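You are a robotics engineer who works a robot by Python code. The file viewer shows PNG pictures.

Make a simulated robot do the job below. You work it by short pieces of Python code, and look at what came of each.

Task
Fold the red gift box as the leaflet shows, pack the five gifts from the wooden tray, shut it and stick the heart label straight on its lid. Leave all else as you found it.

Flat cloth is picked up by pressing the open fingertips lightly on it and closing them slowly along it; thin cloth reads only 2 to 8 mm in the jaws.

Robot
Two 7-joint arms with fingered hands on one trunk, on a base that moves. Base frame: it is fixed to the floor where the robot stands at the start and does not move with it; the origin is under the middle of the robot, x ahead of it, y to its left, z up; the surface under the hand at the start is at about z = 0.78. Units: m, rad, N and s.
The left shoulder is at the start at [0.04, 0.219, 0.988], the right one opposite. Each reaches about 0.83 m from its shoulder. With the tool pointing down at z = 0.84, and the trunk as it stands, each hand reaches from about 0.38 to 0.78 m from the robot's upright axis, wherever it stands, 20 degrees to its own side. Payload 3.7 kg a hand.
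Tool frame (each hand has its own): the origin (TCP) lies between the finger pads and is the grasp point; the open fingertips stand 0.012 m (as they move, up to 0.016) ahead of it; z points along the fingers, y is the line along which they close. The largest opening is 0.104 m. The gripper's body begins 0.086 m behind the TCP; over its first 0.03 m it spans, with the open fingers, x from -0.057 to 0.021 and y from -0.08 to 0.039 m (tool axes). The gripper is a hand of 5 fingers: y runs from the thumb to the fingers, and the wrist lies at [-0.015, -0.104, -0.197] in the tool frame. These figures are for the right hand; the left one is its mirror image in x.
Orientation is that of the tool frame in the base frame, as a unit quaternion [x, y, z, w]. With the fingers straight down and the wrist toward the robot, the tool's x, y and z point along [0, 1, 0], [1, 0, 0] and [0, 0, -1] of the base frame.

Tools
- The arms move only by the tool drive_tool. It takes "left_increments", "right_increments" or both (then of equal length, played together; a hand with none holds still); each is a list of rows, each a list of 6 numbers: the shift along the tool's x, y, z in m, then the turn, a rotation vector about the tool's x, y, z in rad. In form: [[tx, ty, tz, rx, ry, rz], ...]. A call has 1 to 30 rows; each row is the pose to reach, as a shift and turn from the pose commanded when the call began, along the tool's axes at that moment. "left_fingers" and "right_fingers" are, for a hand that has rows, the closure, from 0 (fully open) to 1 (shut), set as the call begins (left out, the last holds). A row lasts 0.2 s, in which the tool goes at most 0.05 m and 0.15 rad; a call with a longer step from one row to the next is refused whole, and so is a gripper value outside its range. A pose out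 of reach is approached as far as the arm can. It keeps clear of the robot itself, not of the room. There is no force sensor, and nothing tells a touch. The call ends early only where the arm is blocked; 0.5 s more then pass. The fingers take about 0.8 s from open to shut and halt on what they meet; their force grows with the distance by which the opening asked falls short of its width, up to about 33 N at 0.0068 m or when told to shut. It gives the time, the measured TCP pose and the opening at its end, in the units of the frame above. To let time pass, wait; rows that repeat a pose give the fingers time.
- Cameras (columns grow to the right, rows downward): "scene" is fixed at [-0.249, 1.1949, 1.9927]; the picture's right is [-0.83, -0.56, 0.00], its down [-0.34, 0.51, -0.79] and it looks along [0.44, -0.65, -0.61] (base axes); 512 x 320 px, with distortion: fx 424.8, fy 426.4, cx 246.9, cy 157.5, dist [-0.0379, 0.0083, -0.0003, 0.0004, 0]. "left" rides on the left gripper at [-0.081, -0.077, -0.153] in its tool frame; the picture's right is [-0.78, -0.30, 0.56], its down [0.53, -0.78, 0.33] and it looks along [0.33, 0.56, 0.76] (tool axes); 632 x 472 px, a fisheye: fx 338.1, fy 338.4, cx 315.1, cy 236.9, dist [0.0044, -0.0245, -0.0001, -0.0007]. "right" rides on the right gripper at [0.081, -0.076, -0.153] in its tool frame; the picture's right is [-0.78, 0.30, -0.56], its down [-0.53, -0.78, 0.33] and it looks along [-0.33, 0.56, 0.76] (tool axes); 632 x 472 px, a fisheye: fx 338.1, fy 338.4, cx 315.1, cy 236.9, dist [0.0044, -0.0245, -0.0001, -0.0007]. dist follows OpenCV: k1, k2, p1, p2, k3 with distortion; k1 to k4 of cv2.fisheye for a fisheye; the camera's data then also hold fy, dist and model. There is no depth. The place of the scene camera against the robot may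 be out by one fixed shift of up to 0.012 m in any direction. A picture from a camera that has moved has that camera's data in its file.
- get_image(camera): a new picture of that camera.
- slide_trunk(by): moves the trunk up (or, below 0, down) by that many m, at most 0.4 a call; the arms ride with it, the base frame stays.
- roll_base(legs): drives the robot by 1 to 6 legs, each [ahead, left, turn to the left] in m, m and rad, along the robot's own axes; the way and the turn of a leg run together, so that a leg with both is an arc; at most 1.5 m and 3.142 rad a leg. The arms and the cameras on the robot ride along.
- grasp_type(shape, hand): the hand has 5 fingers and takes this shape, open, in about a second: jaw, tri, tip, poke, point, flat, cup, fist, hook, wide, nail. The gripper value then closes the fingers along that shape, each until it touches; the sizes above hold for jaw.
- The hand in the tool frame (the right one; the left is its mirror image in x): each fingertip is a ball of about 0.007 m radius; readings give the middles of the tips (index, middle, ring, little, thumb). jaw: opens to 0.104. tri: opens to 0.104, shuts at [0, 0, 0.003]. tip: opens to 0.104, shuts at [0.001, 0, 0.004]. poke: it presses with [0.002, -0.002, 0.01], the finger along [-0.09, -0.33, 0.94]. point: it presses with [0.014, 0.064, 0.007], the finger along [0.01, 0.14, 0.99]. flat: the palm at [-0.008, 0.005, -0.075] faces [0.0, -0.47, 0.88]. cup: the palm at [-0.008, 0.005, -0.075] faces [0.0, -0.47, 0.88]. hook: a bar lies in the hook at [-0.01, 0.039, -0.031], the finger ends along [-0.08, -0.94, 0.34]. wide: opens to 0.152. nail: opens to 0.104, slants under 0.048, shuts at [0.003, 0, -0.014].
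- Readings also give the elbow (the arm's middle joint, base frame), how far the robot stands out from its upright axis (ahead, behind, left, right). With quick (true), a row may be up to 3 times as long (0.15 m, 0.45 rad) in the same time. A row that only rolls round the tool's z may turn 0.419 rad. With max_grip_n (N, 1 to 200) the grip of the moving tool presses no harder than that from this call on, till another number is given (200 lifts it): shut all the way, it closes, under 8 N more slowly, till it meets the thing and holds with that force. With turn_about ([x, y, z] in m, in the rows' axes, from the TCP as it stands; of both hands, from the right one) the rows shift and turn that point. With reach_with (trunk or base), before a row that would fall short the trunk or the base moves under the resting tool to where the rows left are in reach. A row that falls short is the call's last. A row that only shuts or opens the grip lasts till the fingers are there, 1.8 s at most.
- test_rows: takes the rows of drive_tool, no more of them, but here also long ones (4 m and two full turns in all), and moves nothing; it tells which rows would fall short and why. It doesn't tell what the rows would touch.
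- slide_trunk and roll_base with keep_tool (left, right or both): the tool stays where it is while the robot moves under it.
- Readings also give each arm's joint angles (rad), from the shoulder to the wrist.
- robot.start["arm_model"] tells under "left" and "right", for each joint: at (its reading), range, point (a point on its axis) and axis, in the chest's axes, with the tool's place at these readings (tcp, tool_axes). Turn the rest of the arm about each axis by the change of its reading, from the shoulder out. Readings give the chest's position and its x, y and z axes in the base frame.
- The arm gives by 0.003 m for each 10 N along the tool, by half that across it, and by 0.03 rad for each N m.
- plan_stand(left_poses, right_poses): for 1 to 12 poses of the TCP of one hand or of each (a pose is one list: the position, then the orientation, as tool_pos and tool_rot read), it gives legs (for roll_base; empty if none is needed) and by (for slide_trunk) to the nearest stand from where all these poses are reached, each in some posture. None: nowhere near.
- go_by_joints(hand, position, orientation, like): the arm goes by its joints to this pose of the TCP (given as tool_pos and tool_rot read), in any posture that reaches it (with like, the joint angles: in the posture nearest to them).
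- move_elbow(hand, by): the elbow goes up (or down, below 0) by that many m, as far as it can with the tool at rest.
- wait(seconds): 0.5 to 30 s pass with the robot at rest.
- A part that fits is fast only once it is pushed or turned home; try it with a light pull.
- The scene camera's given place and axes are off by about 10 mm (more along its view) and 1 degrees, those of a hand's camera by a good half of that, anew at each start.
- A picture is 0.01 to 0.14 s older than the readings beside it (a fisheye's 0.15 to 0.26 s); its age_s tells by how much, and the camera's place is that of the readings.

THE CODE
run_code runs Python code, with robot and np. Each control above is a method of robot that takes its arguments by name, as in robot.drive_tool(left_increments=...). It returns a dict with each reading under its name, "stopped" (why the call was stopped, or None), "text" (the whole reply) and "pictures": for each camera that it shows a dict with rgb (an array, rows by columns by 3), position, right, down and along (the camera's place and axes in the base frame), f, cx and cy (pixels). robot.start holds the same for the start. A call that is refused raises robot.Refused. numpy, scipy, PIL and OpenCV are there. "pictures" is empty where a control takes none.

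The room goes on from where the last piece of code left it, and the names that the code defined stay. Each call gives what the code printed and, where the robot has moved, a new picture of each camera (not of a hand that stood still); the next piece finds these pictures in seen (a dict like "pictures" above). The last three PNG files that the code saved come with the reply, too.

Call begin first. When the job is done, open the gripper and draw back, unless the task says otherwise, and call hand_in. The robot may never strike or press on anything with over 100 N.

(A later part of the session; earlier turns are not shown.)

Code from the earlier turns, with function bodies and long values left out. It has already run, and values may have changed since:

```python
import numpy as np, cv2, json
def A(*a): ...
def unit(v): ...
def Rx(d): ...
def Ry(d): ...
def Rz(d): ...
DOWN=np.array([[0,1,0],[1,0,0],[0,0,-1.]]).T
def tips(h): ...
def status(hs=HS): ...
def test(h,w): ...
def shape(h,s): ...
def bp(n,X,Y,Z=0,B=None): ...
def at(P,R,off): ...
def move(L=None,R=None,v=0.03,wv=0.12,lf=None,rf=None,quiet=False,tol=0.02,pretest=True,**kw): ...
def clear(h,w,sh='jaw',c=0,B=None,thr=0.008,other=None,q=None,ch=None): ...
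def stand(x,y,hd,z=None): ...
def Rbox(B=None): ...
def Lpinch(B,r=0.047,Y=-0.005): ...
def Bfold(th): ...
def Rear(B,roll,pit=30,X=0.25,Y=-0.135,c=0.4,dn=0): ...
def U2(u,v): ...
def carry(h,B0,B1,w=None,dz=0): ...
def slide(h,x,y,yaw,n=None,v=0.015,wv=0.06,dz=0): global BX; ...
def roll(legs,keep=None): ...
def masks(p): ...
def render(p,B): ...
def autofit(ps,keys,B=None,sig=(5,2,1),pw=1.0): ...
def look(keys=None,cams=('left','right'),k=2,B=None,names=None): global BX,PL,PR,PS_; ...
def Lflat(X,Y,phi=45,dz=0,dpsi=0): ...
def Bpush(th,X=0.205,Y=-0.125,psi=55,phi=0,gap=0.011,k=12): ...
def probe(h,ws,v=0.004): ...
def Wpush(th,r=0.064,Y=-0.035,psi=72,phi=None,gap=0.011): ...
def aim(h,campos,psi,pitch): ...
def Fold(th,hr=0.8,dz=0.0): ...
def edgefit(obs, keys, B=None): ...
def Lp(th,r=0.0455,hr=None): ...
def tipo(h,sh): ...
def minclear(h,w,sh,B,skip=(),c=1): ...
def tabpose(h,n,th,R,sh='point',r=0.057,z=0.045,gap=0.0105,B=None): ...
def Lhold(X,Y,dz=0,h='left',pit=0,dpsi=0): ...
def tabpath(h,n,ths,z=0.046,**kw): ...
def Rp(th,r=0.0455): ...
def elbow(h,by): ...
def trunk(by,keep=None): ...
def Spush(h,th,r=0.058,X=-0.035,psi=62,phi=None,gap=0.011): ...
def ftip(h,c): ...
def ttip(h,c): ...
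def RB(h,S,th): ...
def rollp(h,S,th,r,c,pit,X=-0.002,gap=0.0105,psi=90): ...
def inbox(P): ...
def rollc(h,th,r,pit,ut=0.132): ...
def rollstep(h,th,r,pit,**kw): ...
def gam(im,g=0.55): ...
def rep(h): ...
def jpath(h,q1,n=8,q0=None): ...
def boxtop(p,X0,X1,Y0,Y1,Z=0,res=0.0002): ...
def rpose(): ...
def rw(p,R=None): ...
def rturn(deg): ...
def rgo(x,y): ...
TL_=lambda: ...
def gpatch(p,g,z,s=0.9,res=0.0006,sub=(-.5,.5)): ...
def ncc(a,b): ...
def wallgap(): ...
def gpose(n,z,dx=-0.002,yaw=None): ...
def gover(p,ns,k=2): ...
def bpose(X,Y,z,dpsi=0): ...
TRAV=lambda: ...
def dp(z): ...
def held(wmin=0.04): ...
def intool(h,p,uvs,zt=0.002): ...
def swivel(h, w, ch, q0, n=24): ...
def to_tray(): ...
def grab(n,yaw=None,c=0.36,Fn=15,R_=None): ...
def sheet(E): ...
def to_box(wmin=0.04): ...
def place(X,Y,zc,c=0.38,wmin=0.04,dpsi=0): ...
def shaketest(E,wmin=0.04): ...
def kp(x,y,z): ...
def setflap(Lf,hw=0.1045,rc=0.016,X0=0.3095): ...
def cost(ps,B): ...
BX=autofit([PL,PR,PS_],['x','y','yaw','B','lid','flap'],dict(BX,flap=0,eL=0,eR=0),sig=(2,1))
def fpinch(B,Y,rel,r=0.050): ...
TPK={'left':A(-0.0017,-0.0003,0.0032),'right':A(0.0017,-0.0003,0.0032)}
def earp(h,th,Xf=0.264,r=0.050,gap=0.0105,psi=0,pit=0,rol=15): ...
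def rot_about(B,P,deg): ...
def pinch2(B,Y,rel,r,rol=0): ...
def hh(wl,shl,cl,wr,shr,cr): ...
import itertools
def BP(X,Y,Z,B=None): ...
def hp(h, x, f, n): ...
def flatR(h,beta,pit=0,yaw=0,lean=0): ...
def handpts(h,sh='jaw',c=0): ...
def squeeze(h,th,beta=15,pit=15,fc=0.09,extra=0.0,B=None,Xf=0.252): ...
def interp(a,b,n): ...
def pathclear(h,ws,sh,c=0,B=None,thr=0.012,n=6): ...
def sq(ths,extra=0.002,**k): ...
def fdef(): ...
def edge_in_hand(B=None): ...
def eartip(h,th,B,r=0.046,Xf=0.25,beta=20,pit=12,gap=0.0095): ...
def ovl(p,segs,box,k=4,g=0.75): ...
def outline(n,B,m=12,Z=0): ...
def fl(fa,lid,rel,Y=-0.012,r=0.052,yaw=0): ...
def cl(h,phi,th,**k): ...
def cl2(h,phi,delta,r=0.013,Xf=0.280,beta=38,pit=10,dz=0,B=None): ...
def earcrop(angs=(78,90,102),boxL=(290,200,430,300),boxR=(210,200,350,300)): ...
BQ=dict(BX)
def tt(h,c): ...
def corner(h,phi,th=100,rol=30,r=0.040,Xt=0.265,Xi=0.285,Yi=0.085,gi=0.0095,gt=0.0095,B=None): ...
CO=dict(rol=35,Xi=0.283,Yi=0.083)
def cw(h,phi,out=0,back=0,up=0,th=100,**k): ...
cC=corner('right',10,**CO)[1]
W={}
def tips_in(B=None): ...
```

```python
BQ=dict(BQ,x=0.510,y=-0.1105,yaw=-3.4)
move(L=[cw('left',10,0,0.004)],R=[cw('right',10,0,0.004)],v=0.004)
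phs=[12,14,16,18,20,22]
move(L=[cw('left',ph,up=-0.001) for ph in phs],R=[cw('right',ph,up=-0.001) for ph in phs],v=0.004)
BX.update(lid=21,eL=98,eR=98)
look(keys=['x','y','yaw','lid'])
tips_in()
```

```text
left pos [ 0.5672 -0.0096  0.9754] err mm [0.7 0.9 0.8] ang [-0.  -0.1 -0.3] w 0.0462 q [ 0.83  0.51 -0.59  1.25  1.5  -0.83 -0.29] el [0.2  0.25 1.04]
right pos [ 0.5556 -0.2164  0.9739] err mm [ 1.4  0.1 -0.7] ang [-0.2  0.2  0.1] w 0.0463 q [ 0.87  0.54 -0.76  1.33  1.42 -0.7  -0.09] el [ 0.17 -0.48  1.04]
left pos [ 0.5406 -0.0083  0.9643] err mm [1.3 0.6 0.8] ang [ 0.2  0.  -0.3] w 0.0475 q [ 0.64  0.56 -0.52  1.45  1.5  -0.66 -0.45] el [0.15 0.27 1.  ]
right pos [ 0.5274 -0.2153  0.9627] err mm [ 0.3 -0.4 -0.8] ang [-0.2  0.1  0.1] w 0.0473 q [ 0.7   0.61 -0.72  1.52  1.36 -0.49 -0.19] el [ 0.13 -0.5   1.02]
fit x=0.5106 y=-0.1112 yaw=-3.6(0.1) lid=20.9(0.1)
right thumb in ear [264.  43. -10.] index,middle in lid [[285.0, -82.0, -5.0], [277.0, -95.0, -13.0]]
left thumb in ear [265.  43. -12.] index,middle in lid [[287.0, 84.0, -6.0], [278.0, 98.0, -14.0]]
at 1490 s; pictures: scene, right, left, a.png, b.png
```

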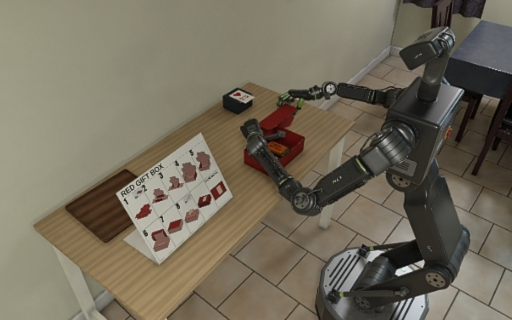

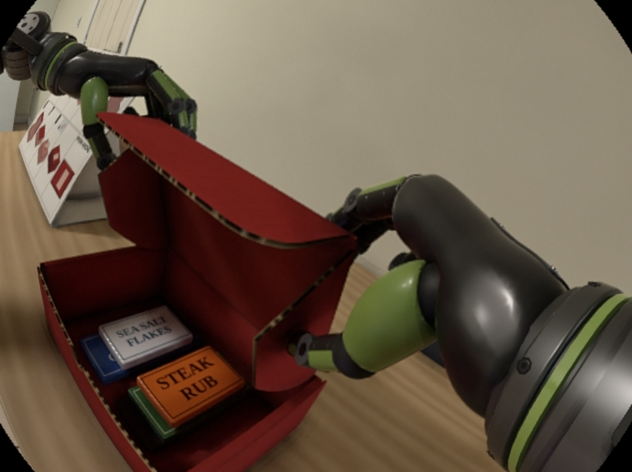

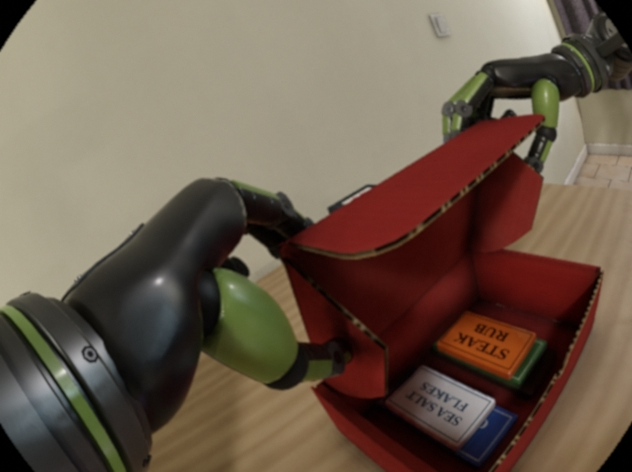

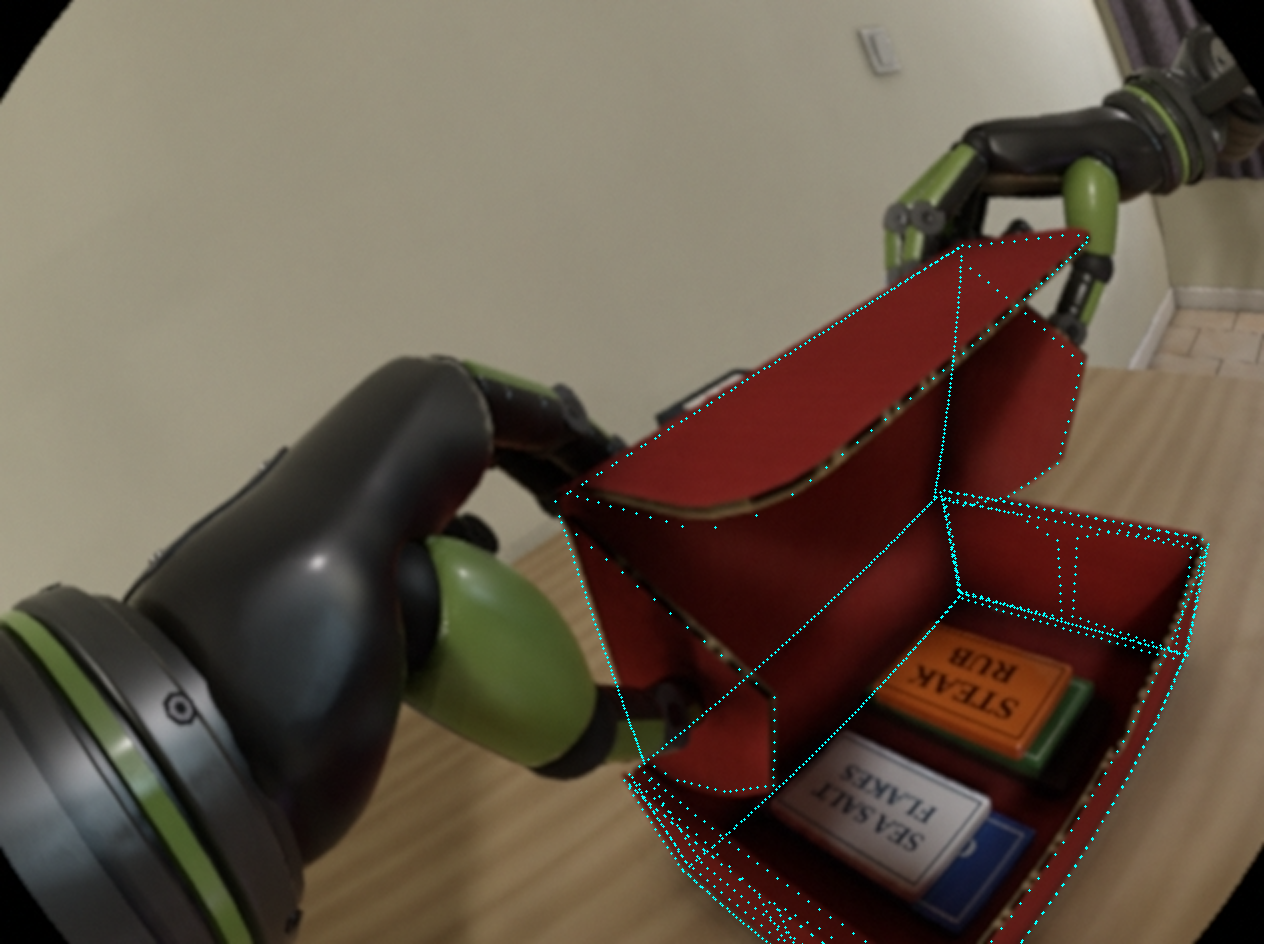

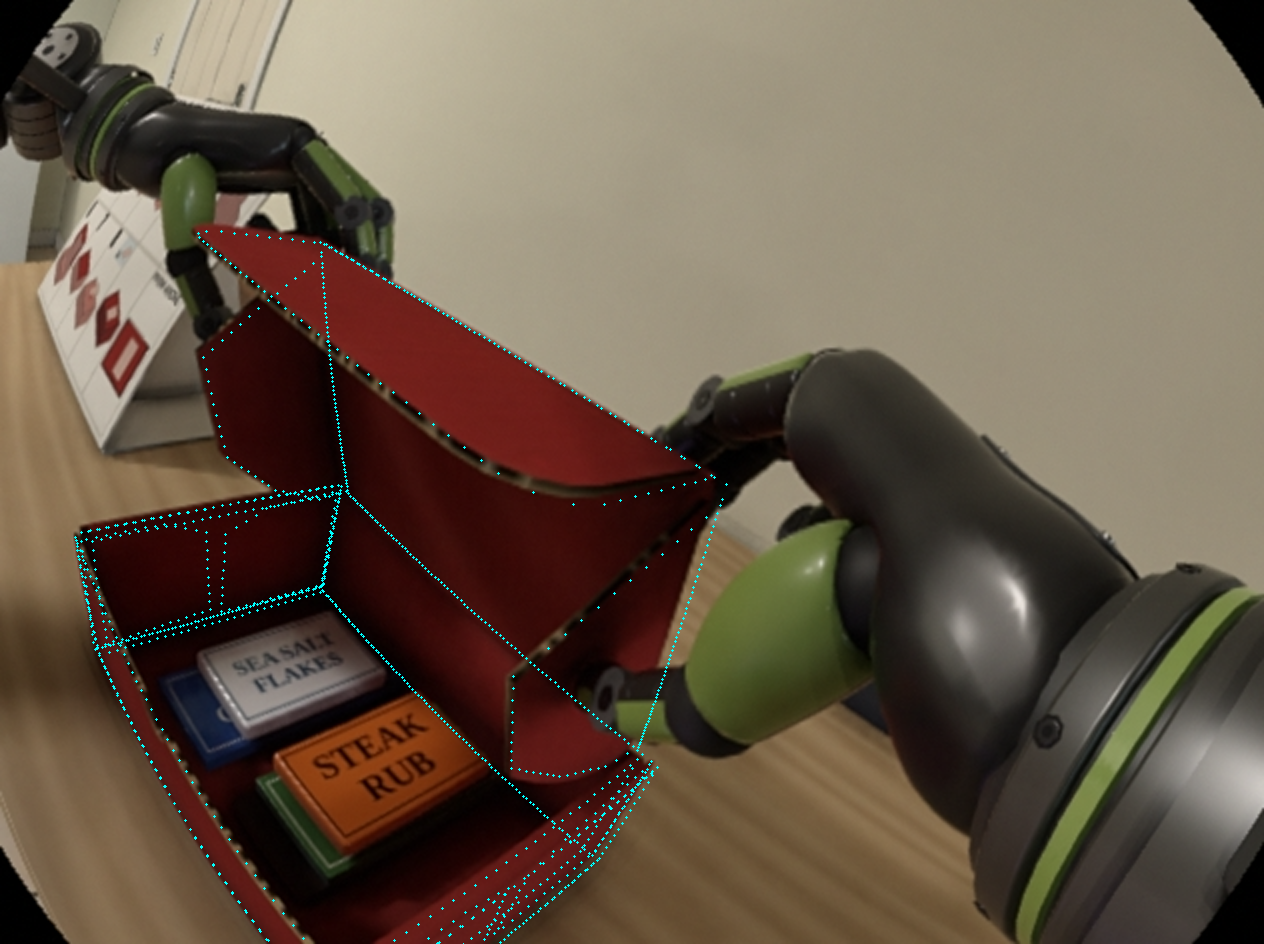

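```python
phs=list(range(24,43,2))
move(L=[cw('left',ph,up=-0.001) for ph in phs],R=[cw('right',ph,up=-0.001) for ph in phs],v=0.004)
BX.update(lid=40,eL=98,eR=98)
look(keys=['x','y','yaw','lid'])
tips_in()
```

```text
left pos [ 0.5051 -0.0072  0.939 ] err mm [-1.3 -0.3  1.3] ang [ 0.1 -0.2  0.2] w 0.0458 q [ 0.33  0.45 -0.3   1.55  1.78 -0.55 -1.16] el [0.09 0.24 0.95]
right pos [ 0.4939 -0.2132  0.9384] err mm [-0.2 -0.3  0.7] ang [-0.   0.2  0.2] w 0.0465 q [ 0.38  0.53 -0.52  1.61  1.78 -0.3  -1.05] el [ 0.06 -0.48  0.97]
fit x=0.5091 y=-0.1122 yaw=-2.5(0.1) lid=40.0(0.1)
right thumb in ear [265.  46.  -9.] index,middle in lid [[287.0, -82.0, -3.0], [279.0, -95.0, -11.0]]
left thumb in ear [264.  42. -12.] index,middle in lid [[286.0, 84.0, -4.0], [278.0, 97.0, -13.0]]
at 1495 s; pictures: scene, right, left, a.png, b.png
```

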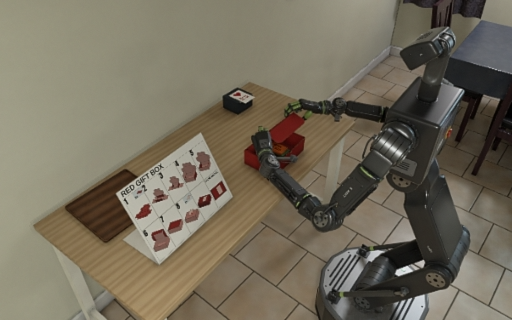

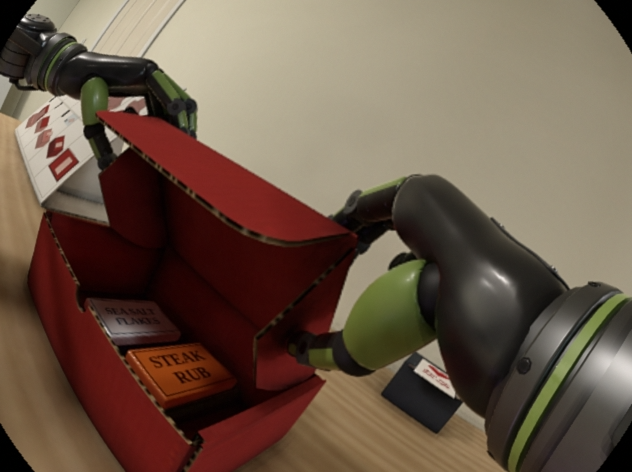

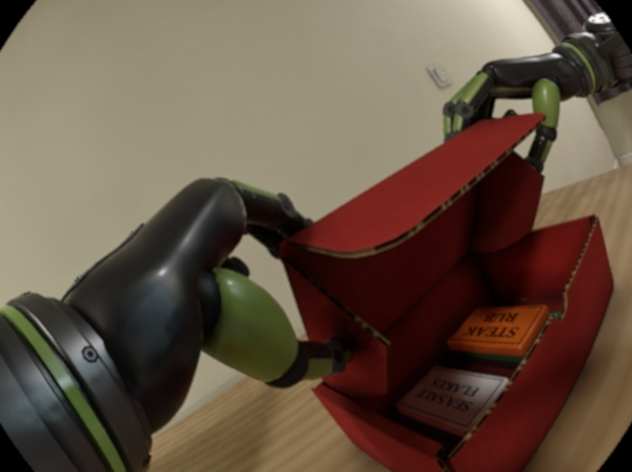

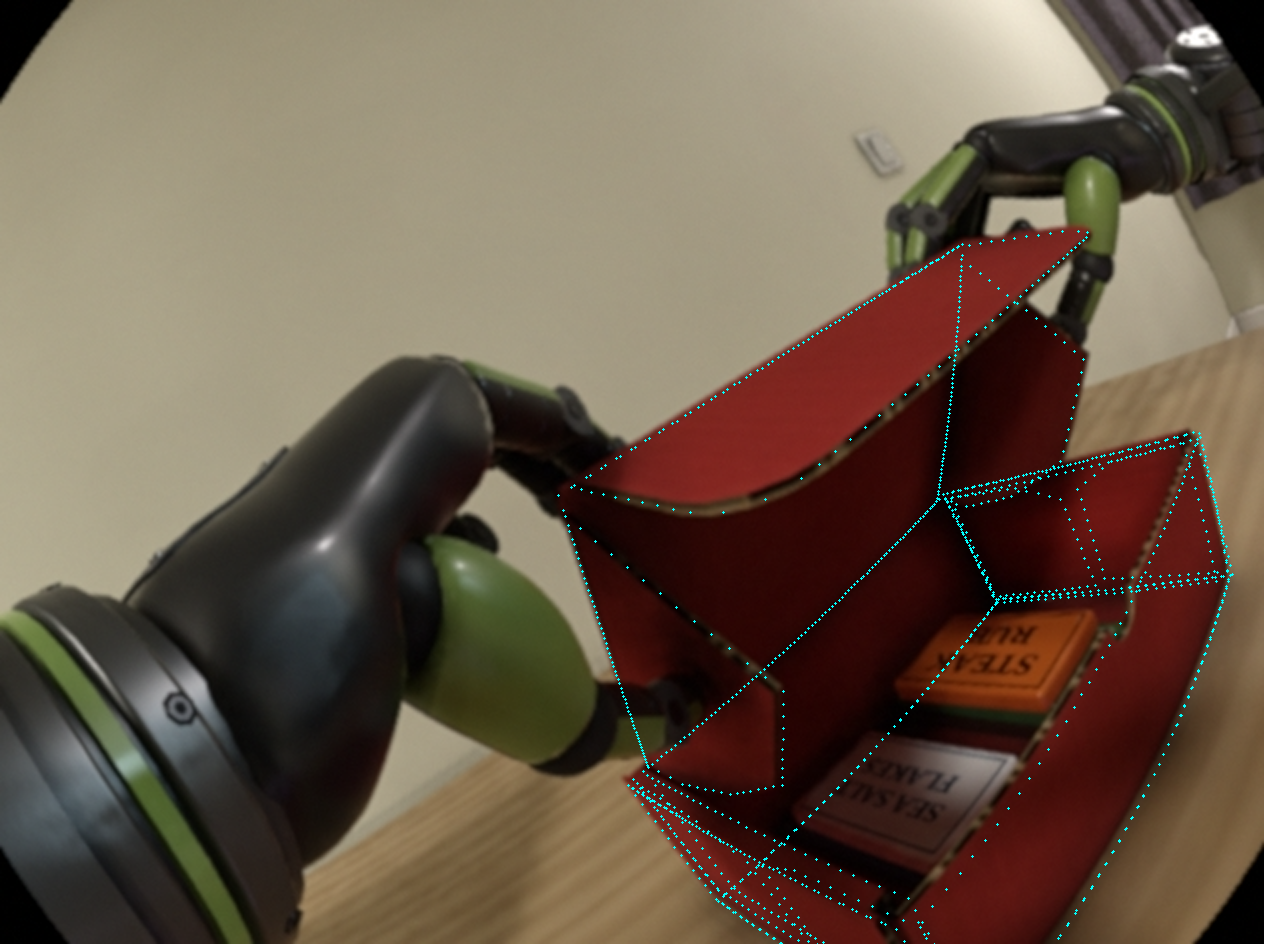

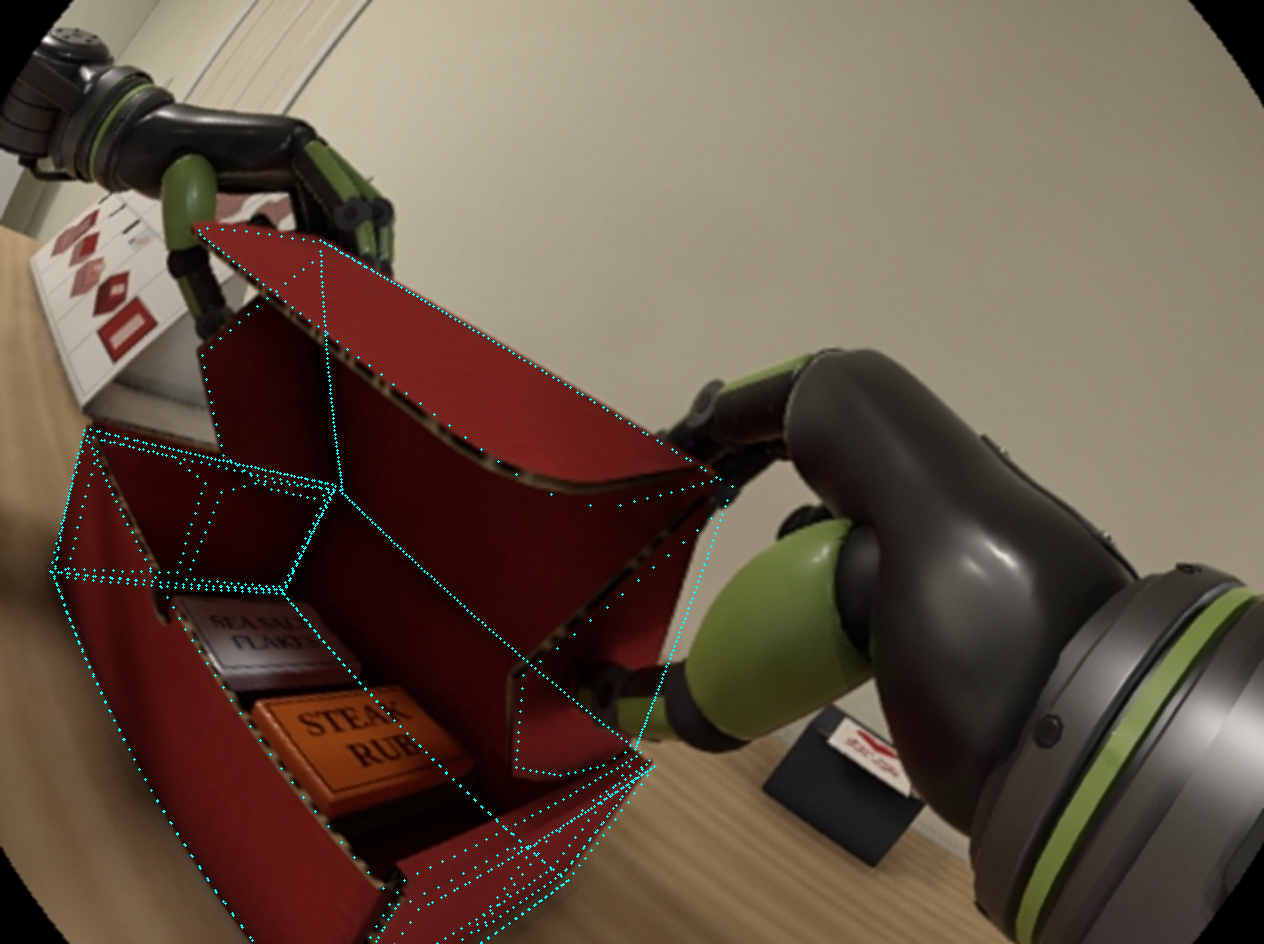

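```python
phs=list(range(44,61,2))
for h in ('left','right'): print(clear(h,cw(h,60),'tri',cC,B=dict(BQ,lid=60,eL=100,eR=100),thr=0.012))
move(L=[cw('left',ph,up=-0.001) for ph in phs],R=[cw('right',ph,up=-0.001) for ph in phs],v=0.004,wv=0.05)
BX.update(lid=58,eL=98,eR=98)
look(keys=['x','y','yaw','lid'])
tips_in()
```

```text
i-lid:0 i-flap:10 m-lid:8 t-eL:0
i-lid:0 i-flap:10 m-lid:8 t-eR:0
left pos [ 0.4848 -0.0054  0.9072] err mm [-1.   0.3  1.1] ang [-0.1  0.2  0.1] w 0.0464 q [ 0.19  0.2  -0.03  1.41  2.04 -0.82 -1.88] el [0.05 0.17 0.91]
right pos [ 0.4736 -0.2118  0.9063] err mm [-0.  -0.1  0.2] ang [ 0.1  0.  -0.1] w 0.0465 q [ 0.16  0.18 -0.12  1.47  2.06 -0.68 -1.93] el [ 0.02 -0.38  0.91]
fit x=0.5078 y=-0.1107 yaw=-2.5(0.1) lid=58.9(0.1)
right thumb in ear [265.  43.  -9.] index,middle in lid [[285.0, -82.0, -6.0], [277.0, -95.0, -14.0]]
left thumb in ear [262.  40. -11.] index,middle in lid [[285.0, 85.0, -9.0], [275.0, 97.0, -16.0]]
at 1499 s; pictures: scene, right, left, a.png, b.png
```

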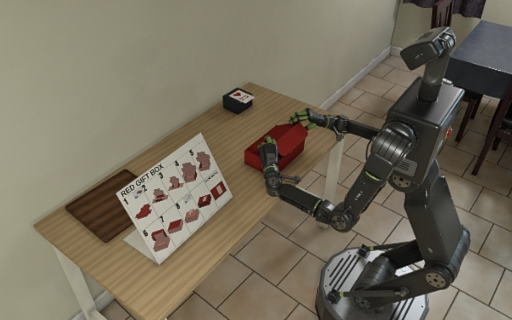

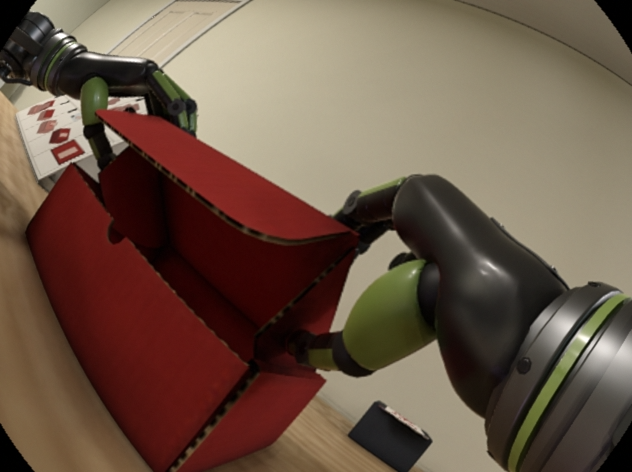

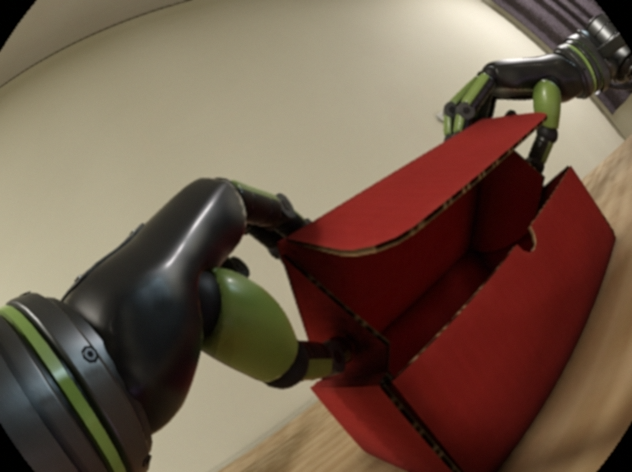

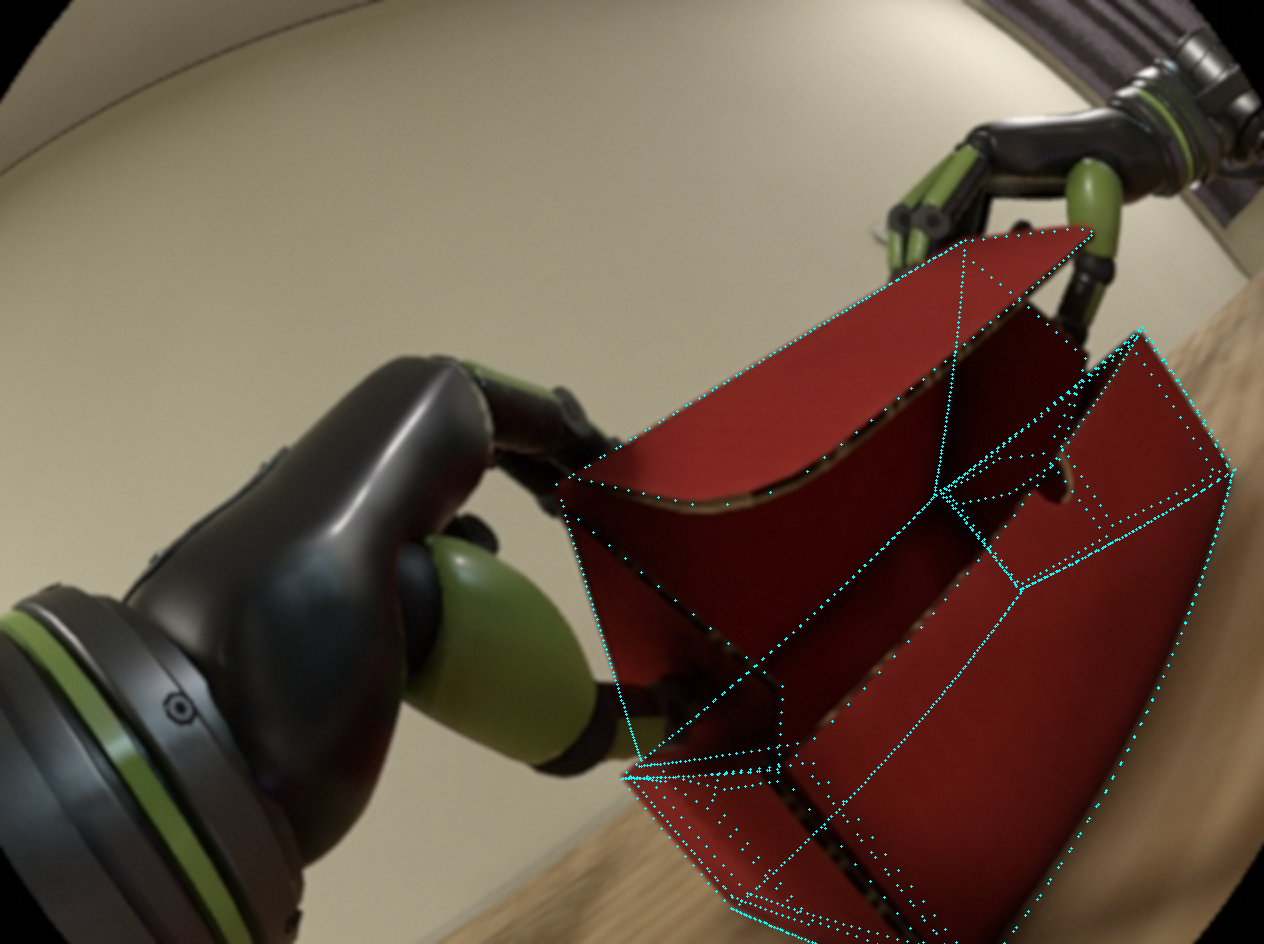

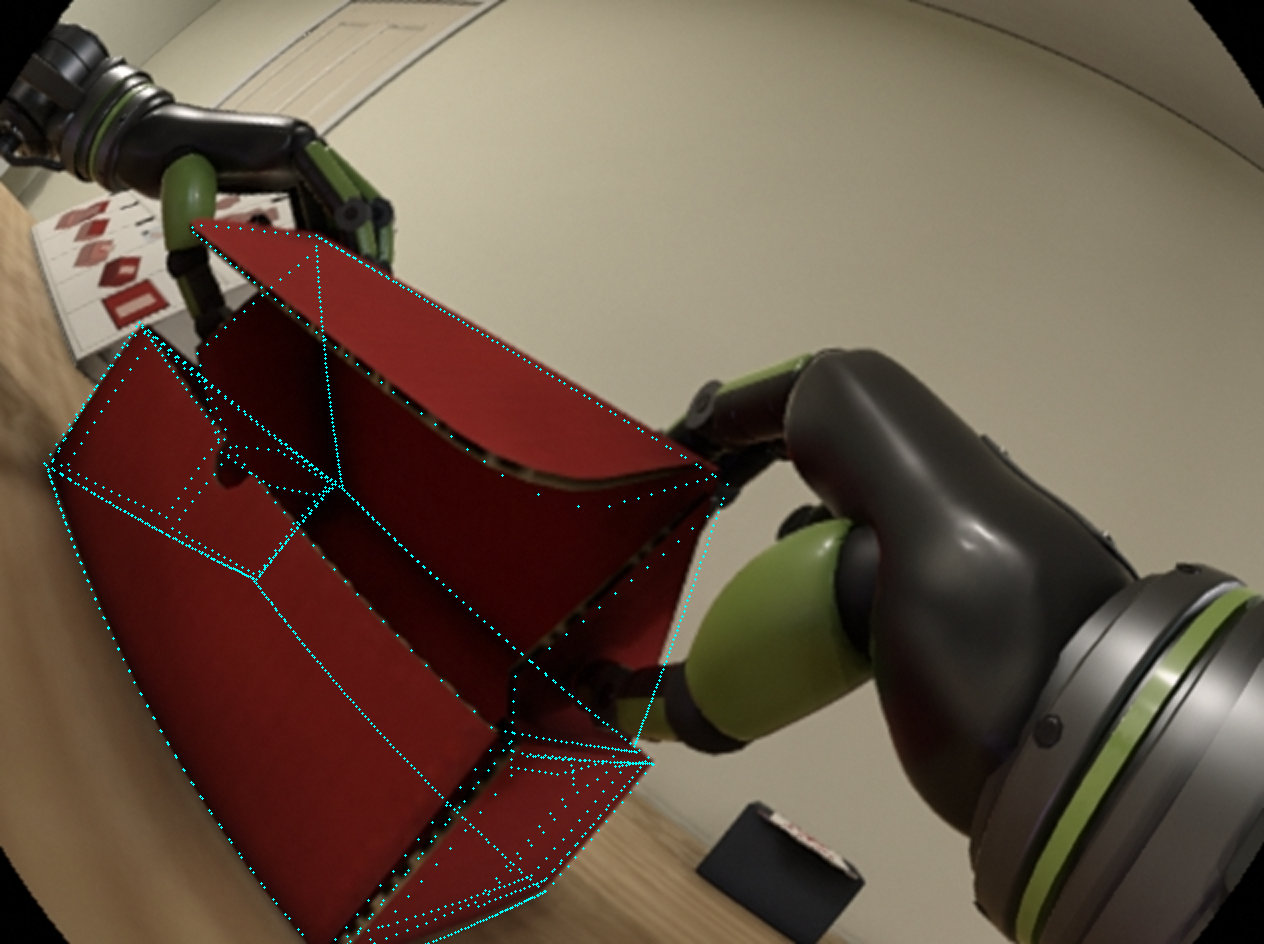

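```python
move(L=[cw('left',60,out=0.015)],R=[cw('right',60,out=0.015)],v=0.004)
phs=[56,52,48,44,40,36]
move(L=[cw('left',ph,out=0.017) for ph in phs],R=[cw('right',ph,out=0.017) for ph in phs],v=0.006,wv=0.07)
BX.update(lid=48,eL=90,eR=90)
look(keys=['x','y','yaw','lid'])
tips_in()
```

```text
left pos [0.4853 0.0099 0.9076] err mm [-0.6  0.6  1. ] ang [-0.2  0.1  0.2] w 0.0463 q [ 0.19  0.24 -0.03  1.41  2.08 -0.83 -1.88] el [0.05 0.19 0.92]
right pos [ 0.4716 -0.2245  0.9061] err mm [-0.3  2.1 -0.5] ang [0.1 0.3 0.1] w 0.047 q [ 0.15  0.21 -0.1   1.47  2.07 -0.7  -1.92] el [ 0.02 -0.39  0.91]
left pos [0.5151 0.0097 0.9492] err mm [-0.6  0.1  1.7] ang [-0.1 -0.   0. ] w 0.0463 q [ 0.41  0.54 -0.36  1.54  1.73 -0.56 -0.93] el [0.1  0.27 0.97]
right pos [ 0.5022 -0.2299  0.9473] err mm [ 0.7  0.5 -0.2] ang [ 0.2  0.3 -0.1] w 0.0465 q [ 0.5   0.66 -0.66  1.61  1.7  -0.27 -0.75] el [ 0.08 -0.51  1.  ]
fit x=0.5087 y=-0.1111 yaw=-2.6(0.1) lid=48.0(0.1)
right thumb in ear [273.  19. -19.] index,middle in lid [[281.0, -98.0, -34.0], [272.0, -112.0, -41.0]]
left thumb in ear [271.  15. -22.] index,middle in lid [[281.0, 101.0, -38.0], [271.0, 114.0, -44.0]]
at 1504 s; pictures: scene, right, left, a.png, b.png
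```

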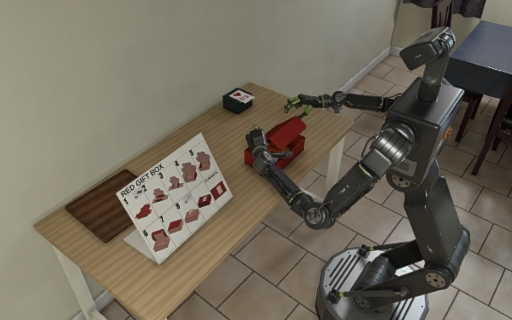

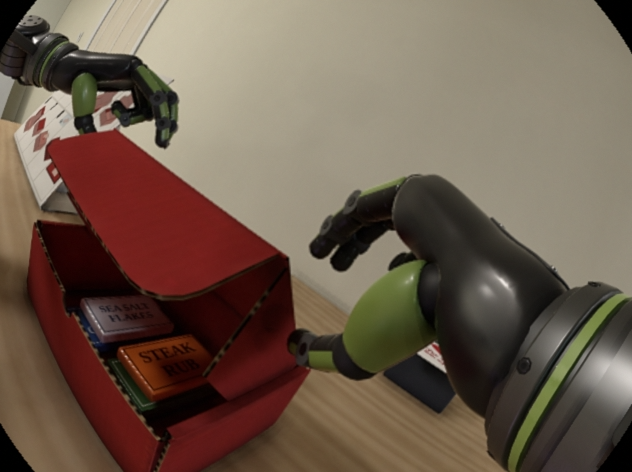

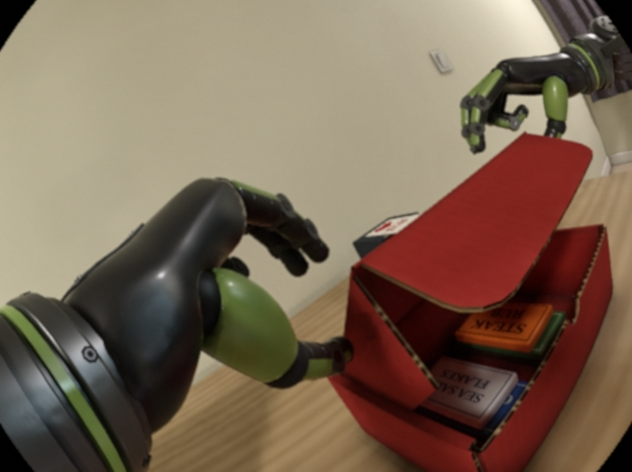

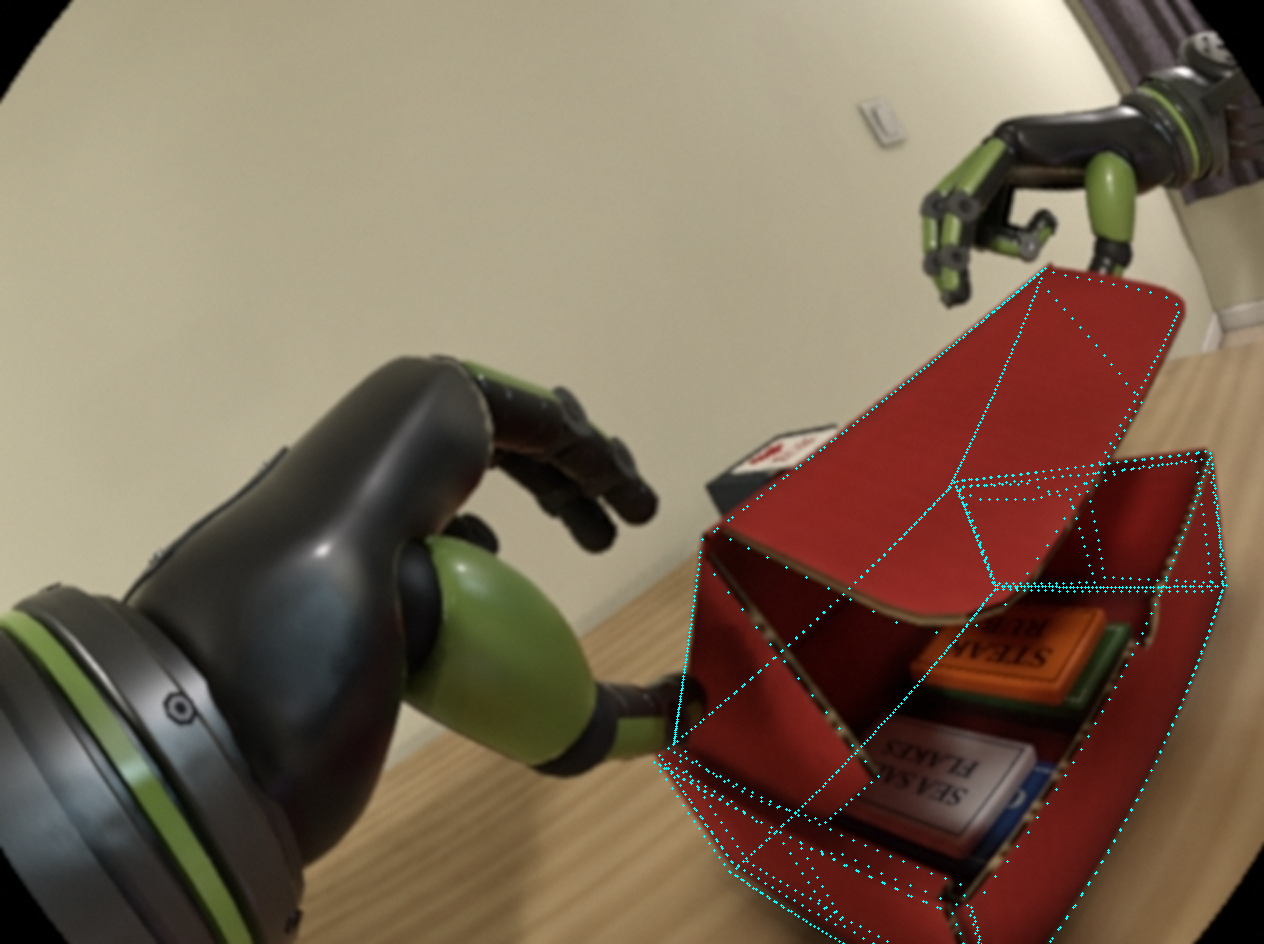

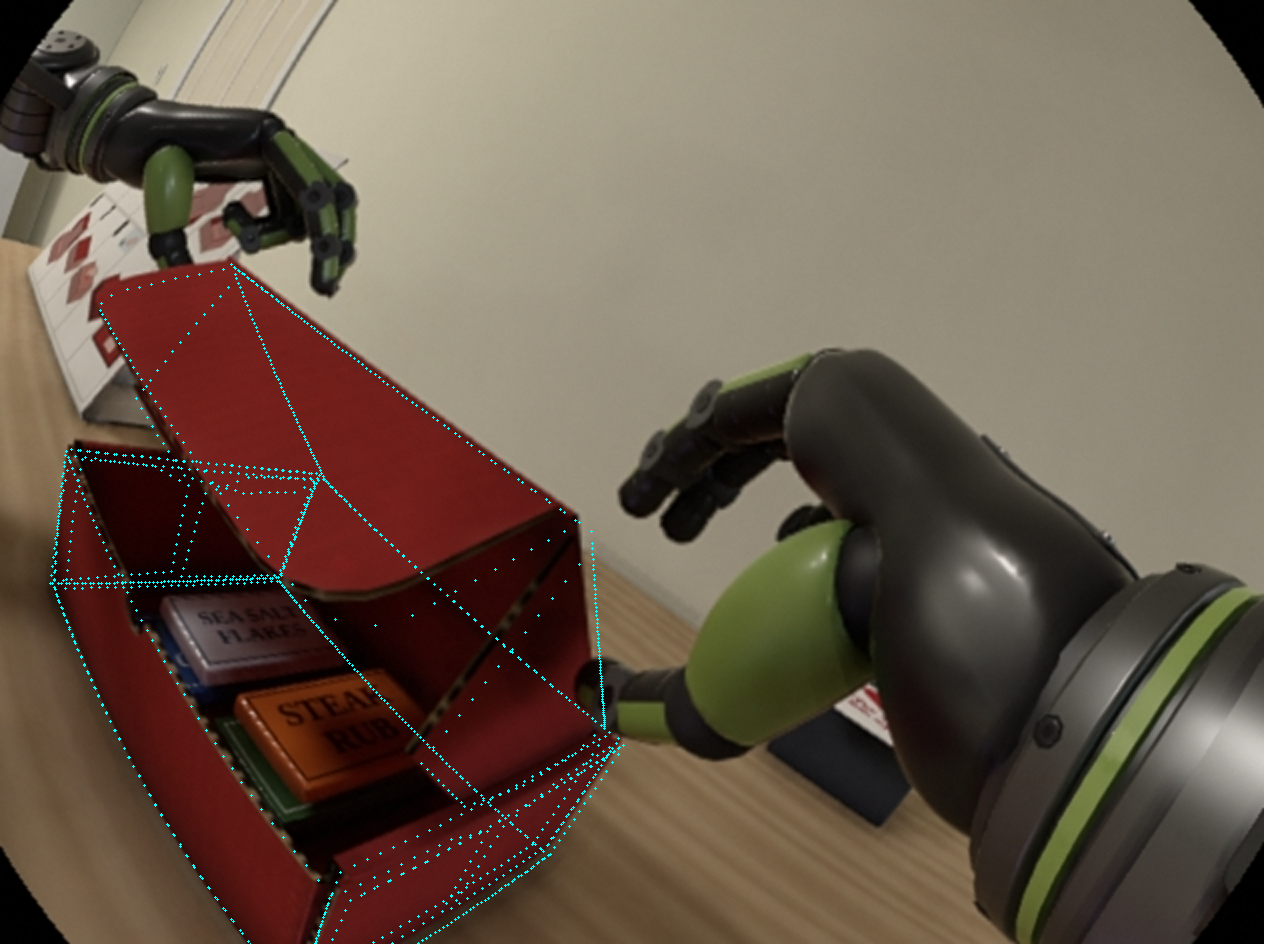

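```python
BX.update(x=0.5088,y=-0.1111,yaw=-2.7)
BQ=dict(BX)
def fr(a,z):
    a=unit(a); z=unit(z-a*(a@z)); return np.c_[np.cross(a,z),a,z]
RT=0.038
def thumbP(phi,fa,Y=0.0): return bp('flap',0.3095+RT,Y,-0.0095,dict(BQ,lid=phi,flap=fa))
def strad(phi,fa=106,Xi=0.283,gi=0.0095,Y=0.0,h='right'):
    B=dict(BQ,lid=phi,flap=fa)
    T=thumbP(phi,fa,Y); F=bp('lid',Xi,Y,-gi,B); d=np.linalg.norm(F-T)
    def tm(c):
        D=handpts(h,'tri',c); f=(D['i'][-1,:3]+D['m'][-1,:3])/2; t=D['t'][-1,:3]; return A(t[0],f[1],f[2]),t
    cs=np.linspace(0,1,201); c=cs[np.argmin([abs(np.linalg.norm(np.subtract(*tm(c)))-d) for c in cs])]
    f_,t_=tm(c)
    xx=Rz(B['yaw'])@A(0,1,0)
    R=fr(F-T,np.cross(xx,F-T))@fr(f_-t_,A(0,0,1)).T
    return (T-R@t_,R),c
for phi in (48,58,68,71):
    w,c=strad(phi); print(phi,c,np.round(w[0],3),np.round(w[1][:,2],2),clear('right',w,'tri',c,B=dict(BQ,lid=phi,flap=106),thr=0.012))
PB=BP(0.0905,0.0,0.062)
for yw,rl,pt in itertools.product((0,-30),(-25,-45),(0,15)):
    R=Rz(yw)@Rx(rl)@Ry(pt)@DOWN
    w=at(PB,R,TPK['left'])
    print(yw,rl,pt,clear('left',w,'poke',0,thr=0.012),round(hh(w,'poke',0,strad(48)[0],'tri',0.58),3),test('left',[(w[0]+A(0,0.1,0.15),R),w])[:60].replace('\n',' '))
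```

```text
48 0.61 [ 0.474 -0.109  0.946] [ 0.37 -0.02 -0.93] i-lid:0 m-lid:0 r-lid:10 r-flap:9 t-flap:0
58 0.61 [ 0.46  -0.109  0.925] [ 0.53 -0.02 -0.85] i-lid:0 m-lid:0 r-lid:10 r-flap:9 t-flap:0
68 0.61 [ 0.451 -0.108  0.902] [ 0.67 -0.03 -0.74] i-lid:0 m-lid:0 r-lid:10 r-flap:9 t-flap:0
71 0.61 [ 0.448 -0.108  0.894] [ 0.71 -0.03 -0.71] i-lid:0 m-lid:0 r-lid:10 r-flap:9 t-F:10 t-flap:0
0 -25 0 i-B:4 m-B:6 m-lid:6 r-B:0 r-lid:-1 l-B:0 l-lid:-3 t-B:3 t-lid:-8 palm-lid:10 wrist-lid:1 wrist-flap:6 -0.005 every row is in reach left fingertips at the last pose, as n
0 -25 15 i-B:3 r-B:7 r-lid:7 l-B:6 l-lid:6 t-B:4 t-lid:0 0.037 left hand would fall short: row 2 (row 2: the arm is stretch
0 -45 0 i-B:4 m-B:1 m-lid:1 r-B:-6 r-lid:-6 l-B:-8 l-lid:-8 t-B:0 t-lid:-13 palm-B:5 palm-lid:-15 palm-eL:-11 wrist-lid:-25 wrist-flap:0 wrist-eL:-24 0.02 every row is in reach left fingertips at the last pose, as n
0 -45 15 i-B:3 m-B:10 m-lid:11 r-B:6 r-lid:7 l-B:2 l-lid:5 t-B:-1 t-lid:-4 palm-lid:10 palm-eL:11 wrist-lid:9 wrist-eL:10 0.057 left hand would fall short: row 2 (row 2: the arm is stretch
-30 -25 0 i-B:3 t-B:1 t-lid:-3 0.013 left hand would fall short: row 2 (row 2: the arm is stretch
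-30 -25 15 i-B:3 t-B:5 t-lid:4 0.046 left hand would fall short: row 1, 2 (row 1: the arm is stre
-30 -45 0 i-B:3 t-B:-3 t-lid:-3 0.067 left hand would fall short: row 1, 2 (row 1: the arm is stre
-30 -45 15 i-B:2 t-B:4 t-lid:4 0.091 left hand would fall short: row 1, 2 (row 1: the arm is stre
at 1504 s; pictures: scene
```

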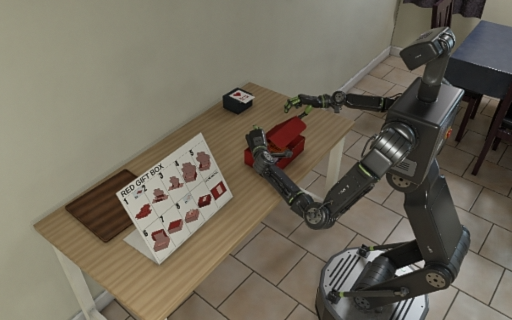

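```python
wl1=cw('left',30,out=0.05,back=0.02,up=0.04); wr1=cw('right',30,out=0.05,back=0.02,up=0.04)
RL=Rz(-28)@Rx(-28)@Ry(14)@DOWN
wl2=(A(0.52,0.02,1.03),Rz(-25)@Rx(-25)@Ry(0)@DOWN); wr2=(A(0.42,-0.20,1.04),Rz(-3)@Ry(-22)@DOWN)
c1,c2=pathclear('left',[wl1,wl2],'tri',cC,thr=0.006),pathclear('right',[wr1,wr2],'tri',cC,thr=0.006)
print(c1,c2,hh(wl2,'tri',cC,wr2,'tri',cC))
assert not c1 and not c2
move(L=[wl1,wl2],R=[wr1,wr2],v=0.025)
roll([[0.07,0,0]],'both')
shape('left','poke')
status(); print(rpose())
for yw,rl,pt in ((-28,-28,14),(-35,-25,10),(-40,-30,10)):
    R=Rz(yw)@Rx(rl)@Ry(pt)@DOWN
    w=at(PB,R,TPK['left'])
    print(yw,rl,pt,clear('left',w,'poke',0,thr=0.012),round(hh(w,'poke',0,strad(48)[0],'tri',0.58),3),test('left',[(w[0]+A(0.015,0.03,0.10),R),w])[:60].replace('\n',' '))
print(test('right',[strad(ph)[0] for ph in (48,60,70)])[:50])
look(keys=['x','y','yaw','lid','flap'])
```

```text
[] [] 0.17786854014825854
left pos [0.5204 0.0207 1.0316] err mm [0.4 0.7 1.6] ang [-0.2  0.2 -0.3] w 0.0463 q [ 1.08  0.61 -0.74  1.39  1.34 -1.26  0.26] el [0.22 0.28 1.1 ]
right pos [ 0.4184 -0.1991  1.0398] err mm [-1.6  0.9 -0.2] ang [ 0.4 -0.1 -0.3] w 0.0465 q [ 0.72  0.3  -0.76  2.19 -0.01 -1.77  0.82] el [ 0.16 -0.42  0.99]
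robot [-0.0073, -0.106, -0.045] None []
left pos [0.5177 0.0217 1.0314] err mm [-2.3  1.7  1.4] ang [-0.1 -0.  -0.2] w 0.0463 q [ 0.96  0.78 -0.73  1.74  1.35 -1.24  0.44] el [0.25 0.32 1.09]
right pos [ 0.4193 -0.1977  1.0395] err mm [-0.7  2.3 -0.5] ang [ 0.1  0.2 -0.3] w 0.0465 q [ 0.67  0.31 -0.84  2.41 -0.09 -1.96  0.86] el [ 0.22 -0.41  0.98]
left pos [0.52   0.0209 1.0302] err mm [ 2.3 -0.8 -1.2] ang [0. 0. 0.] w 0.0002 q [ 0.96  0.78 -0.73  1.74  1.35 -1.24  0.44] el [0.25 0.32 1.09]
right pos [ 0.4198 -0.1994  1.0394] err mm [ 0.5 -1.7 -0.1] ang [-0.1  0.1 -0. ] w 0.0465 q [ 0.67  0.31 -0.84  2.41 -0.09 -1.96  0.86] el [ 0.22 -0.41  0.98]
[-0.0073 -0.106  -0.045 ]
-28 -28 14 i-B:3 t-B:5 t-lid:4 0.05 every row is in reach left fingertips at the last pose, as n
-35 -25 10 i-B:3 t-B:4 t-lid:3 0.039 every row is in reach left fingertips at the last pose, as n
-40 -30 10 i-B:2 t-B:5 t-lid:4 0.054 left hand would fall short: row 2 (row 2: the arm is stretch
every row is in reach
right fingertips at the last
fit x=0.5058 y=-0.1105 yaw=-3.1(0.2) lid=48.2(0.2) flap=65.1(0.6)
at 1511 s; pictures: scene, right, left, a.png, b.png
```

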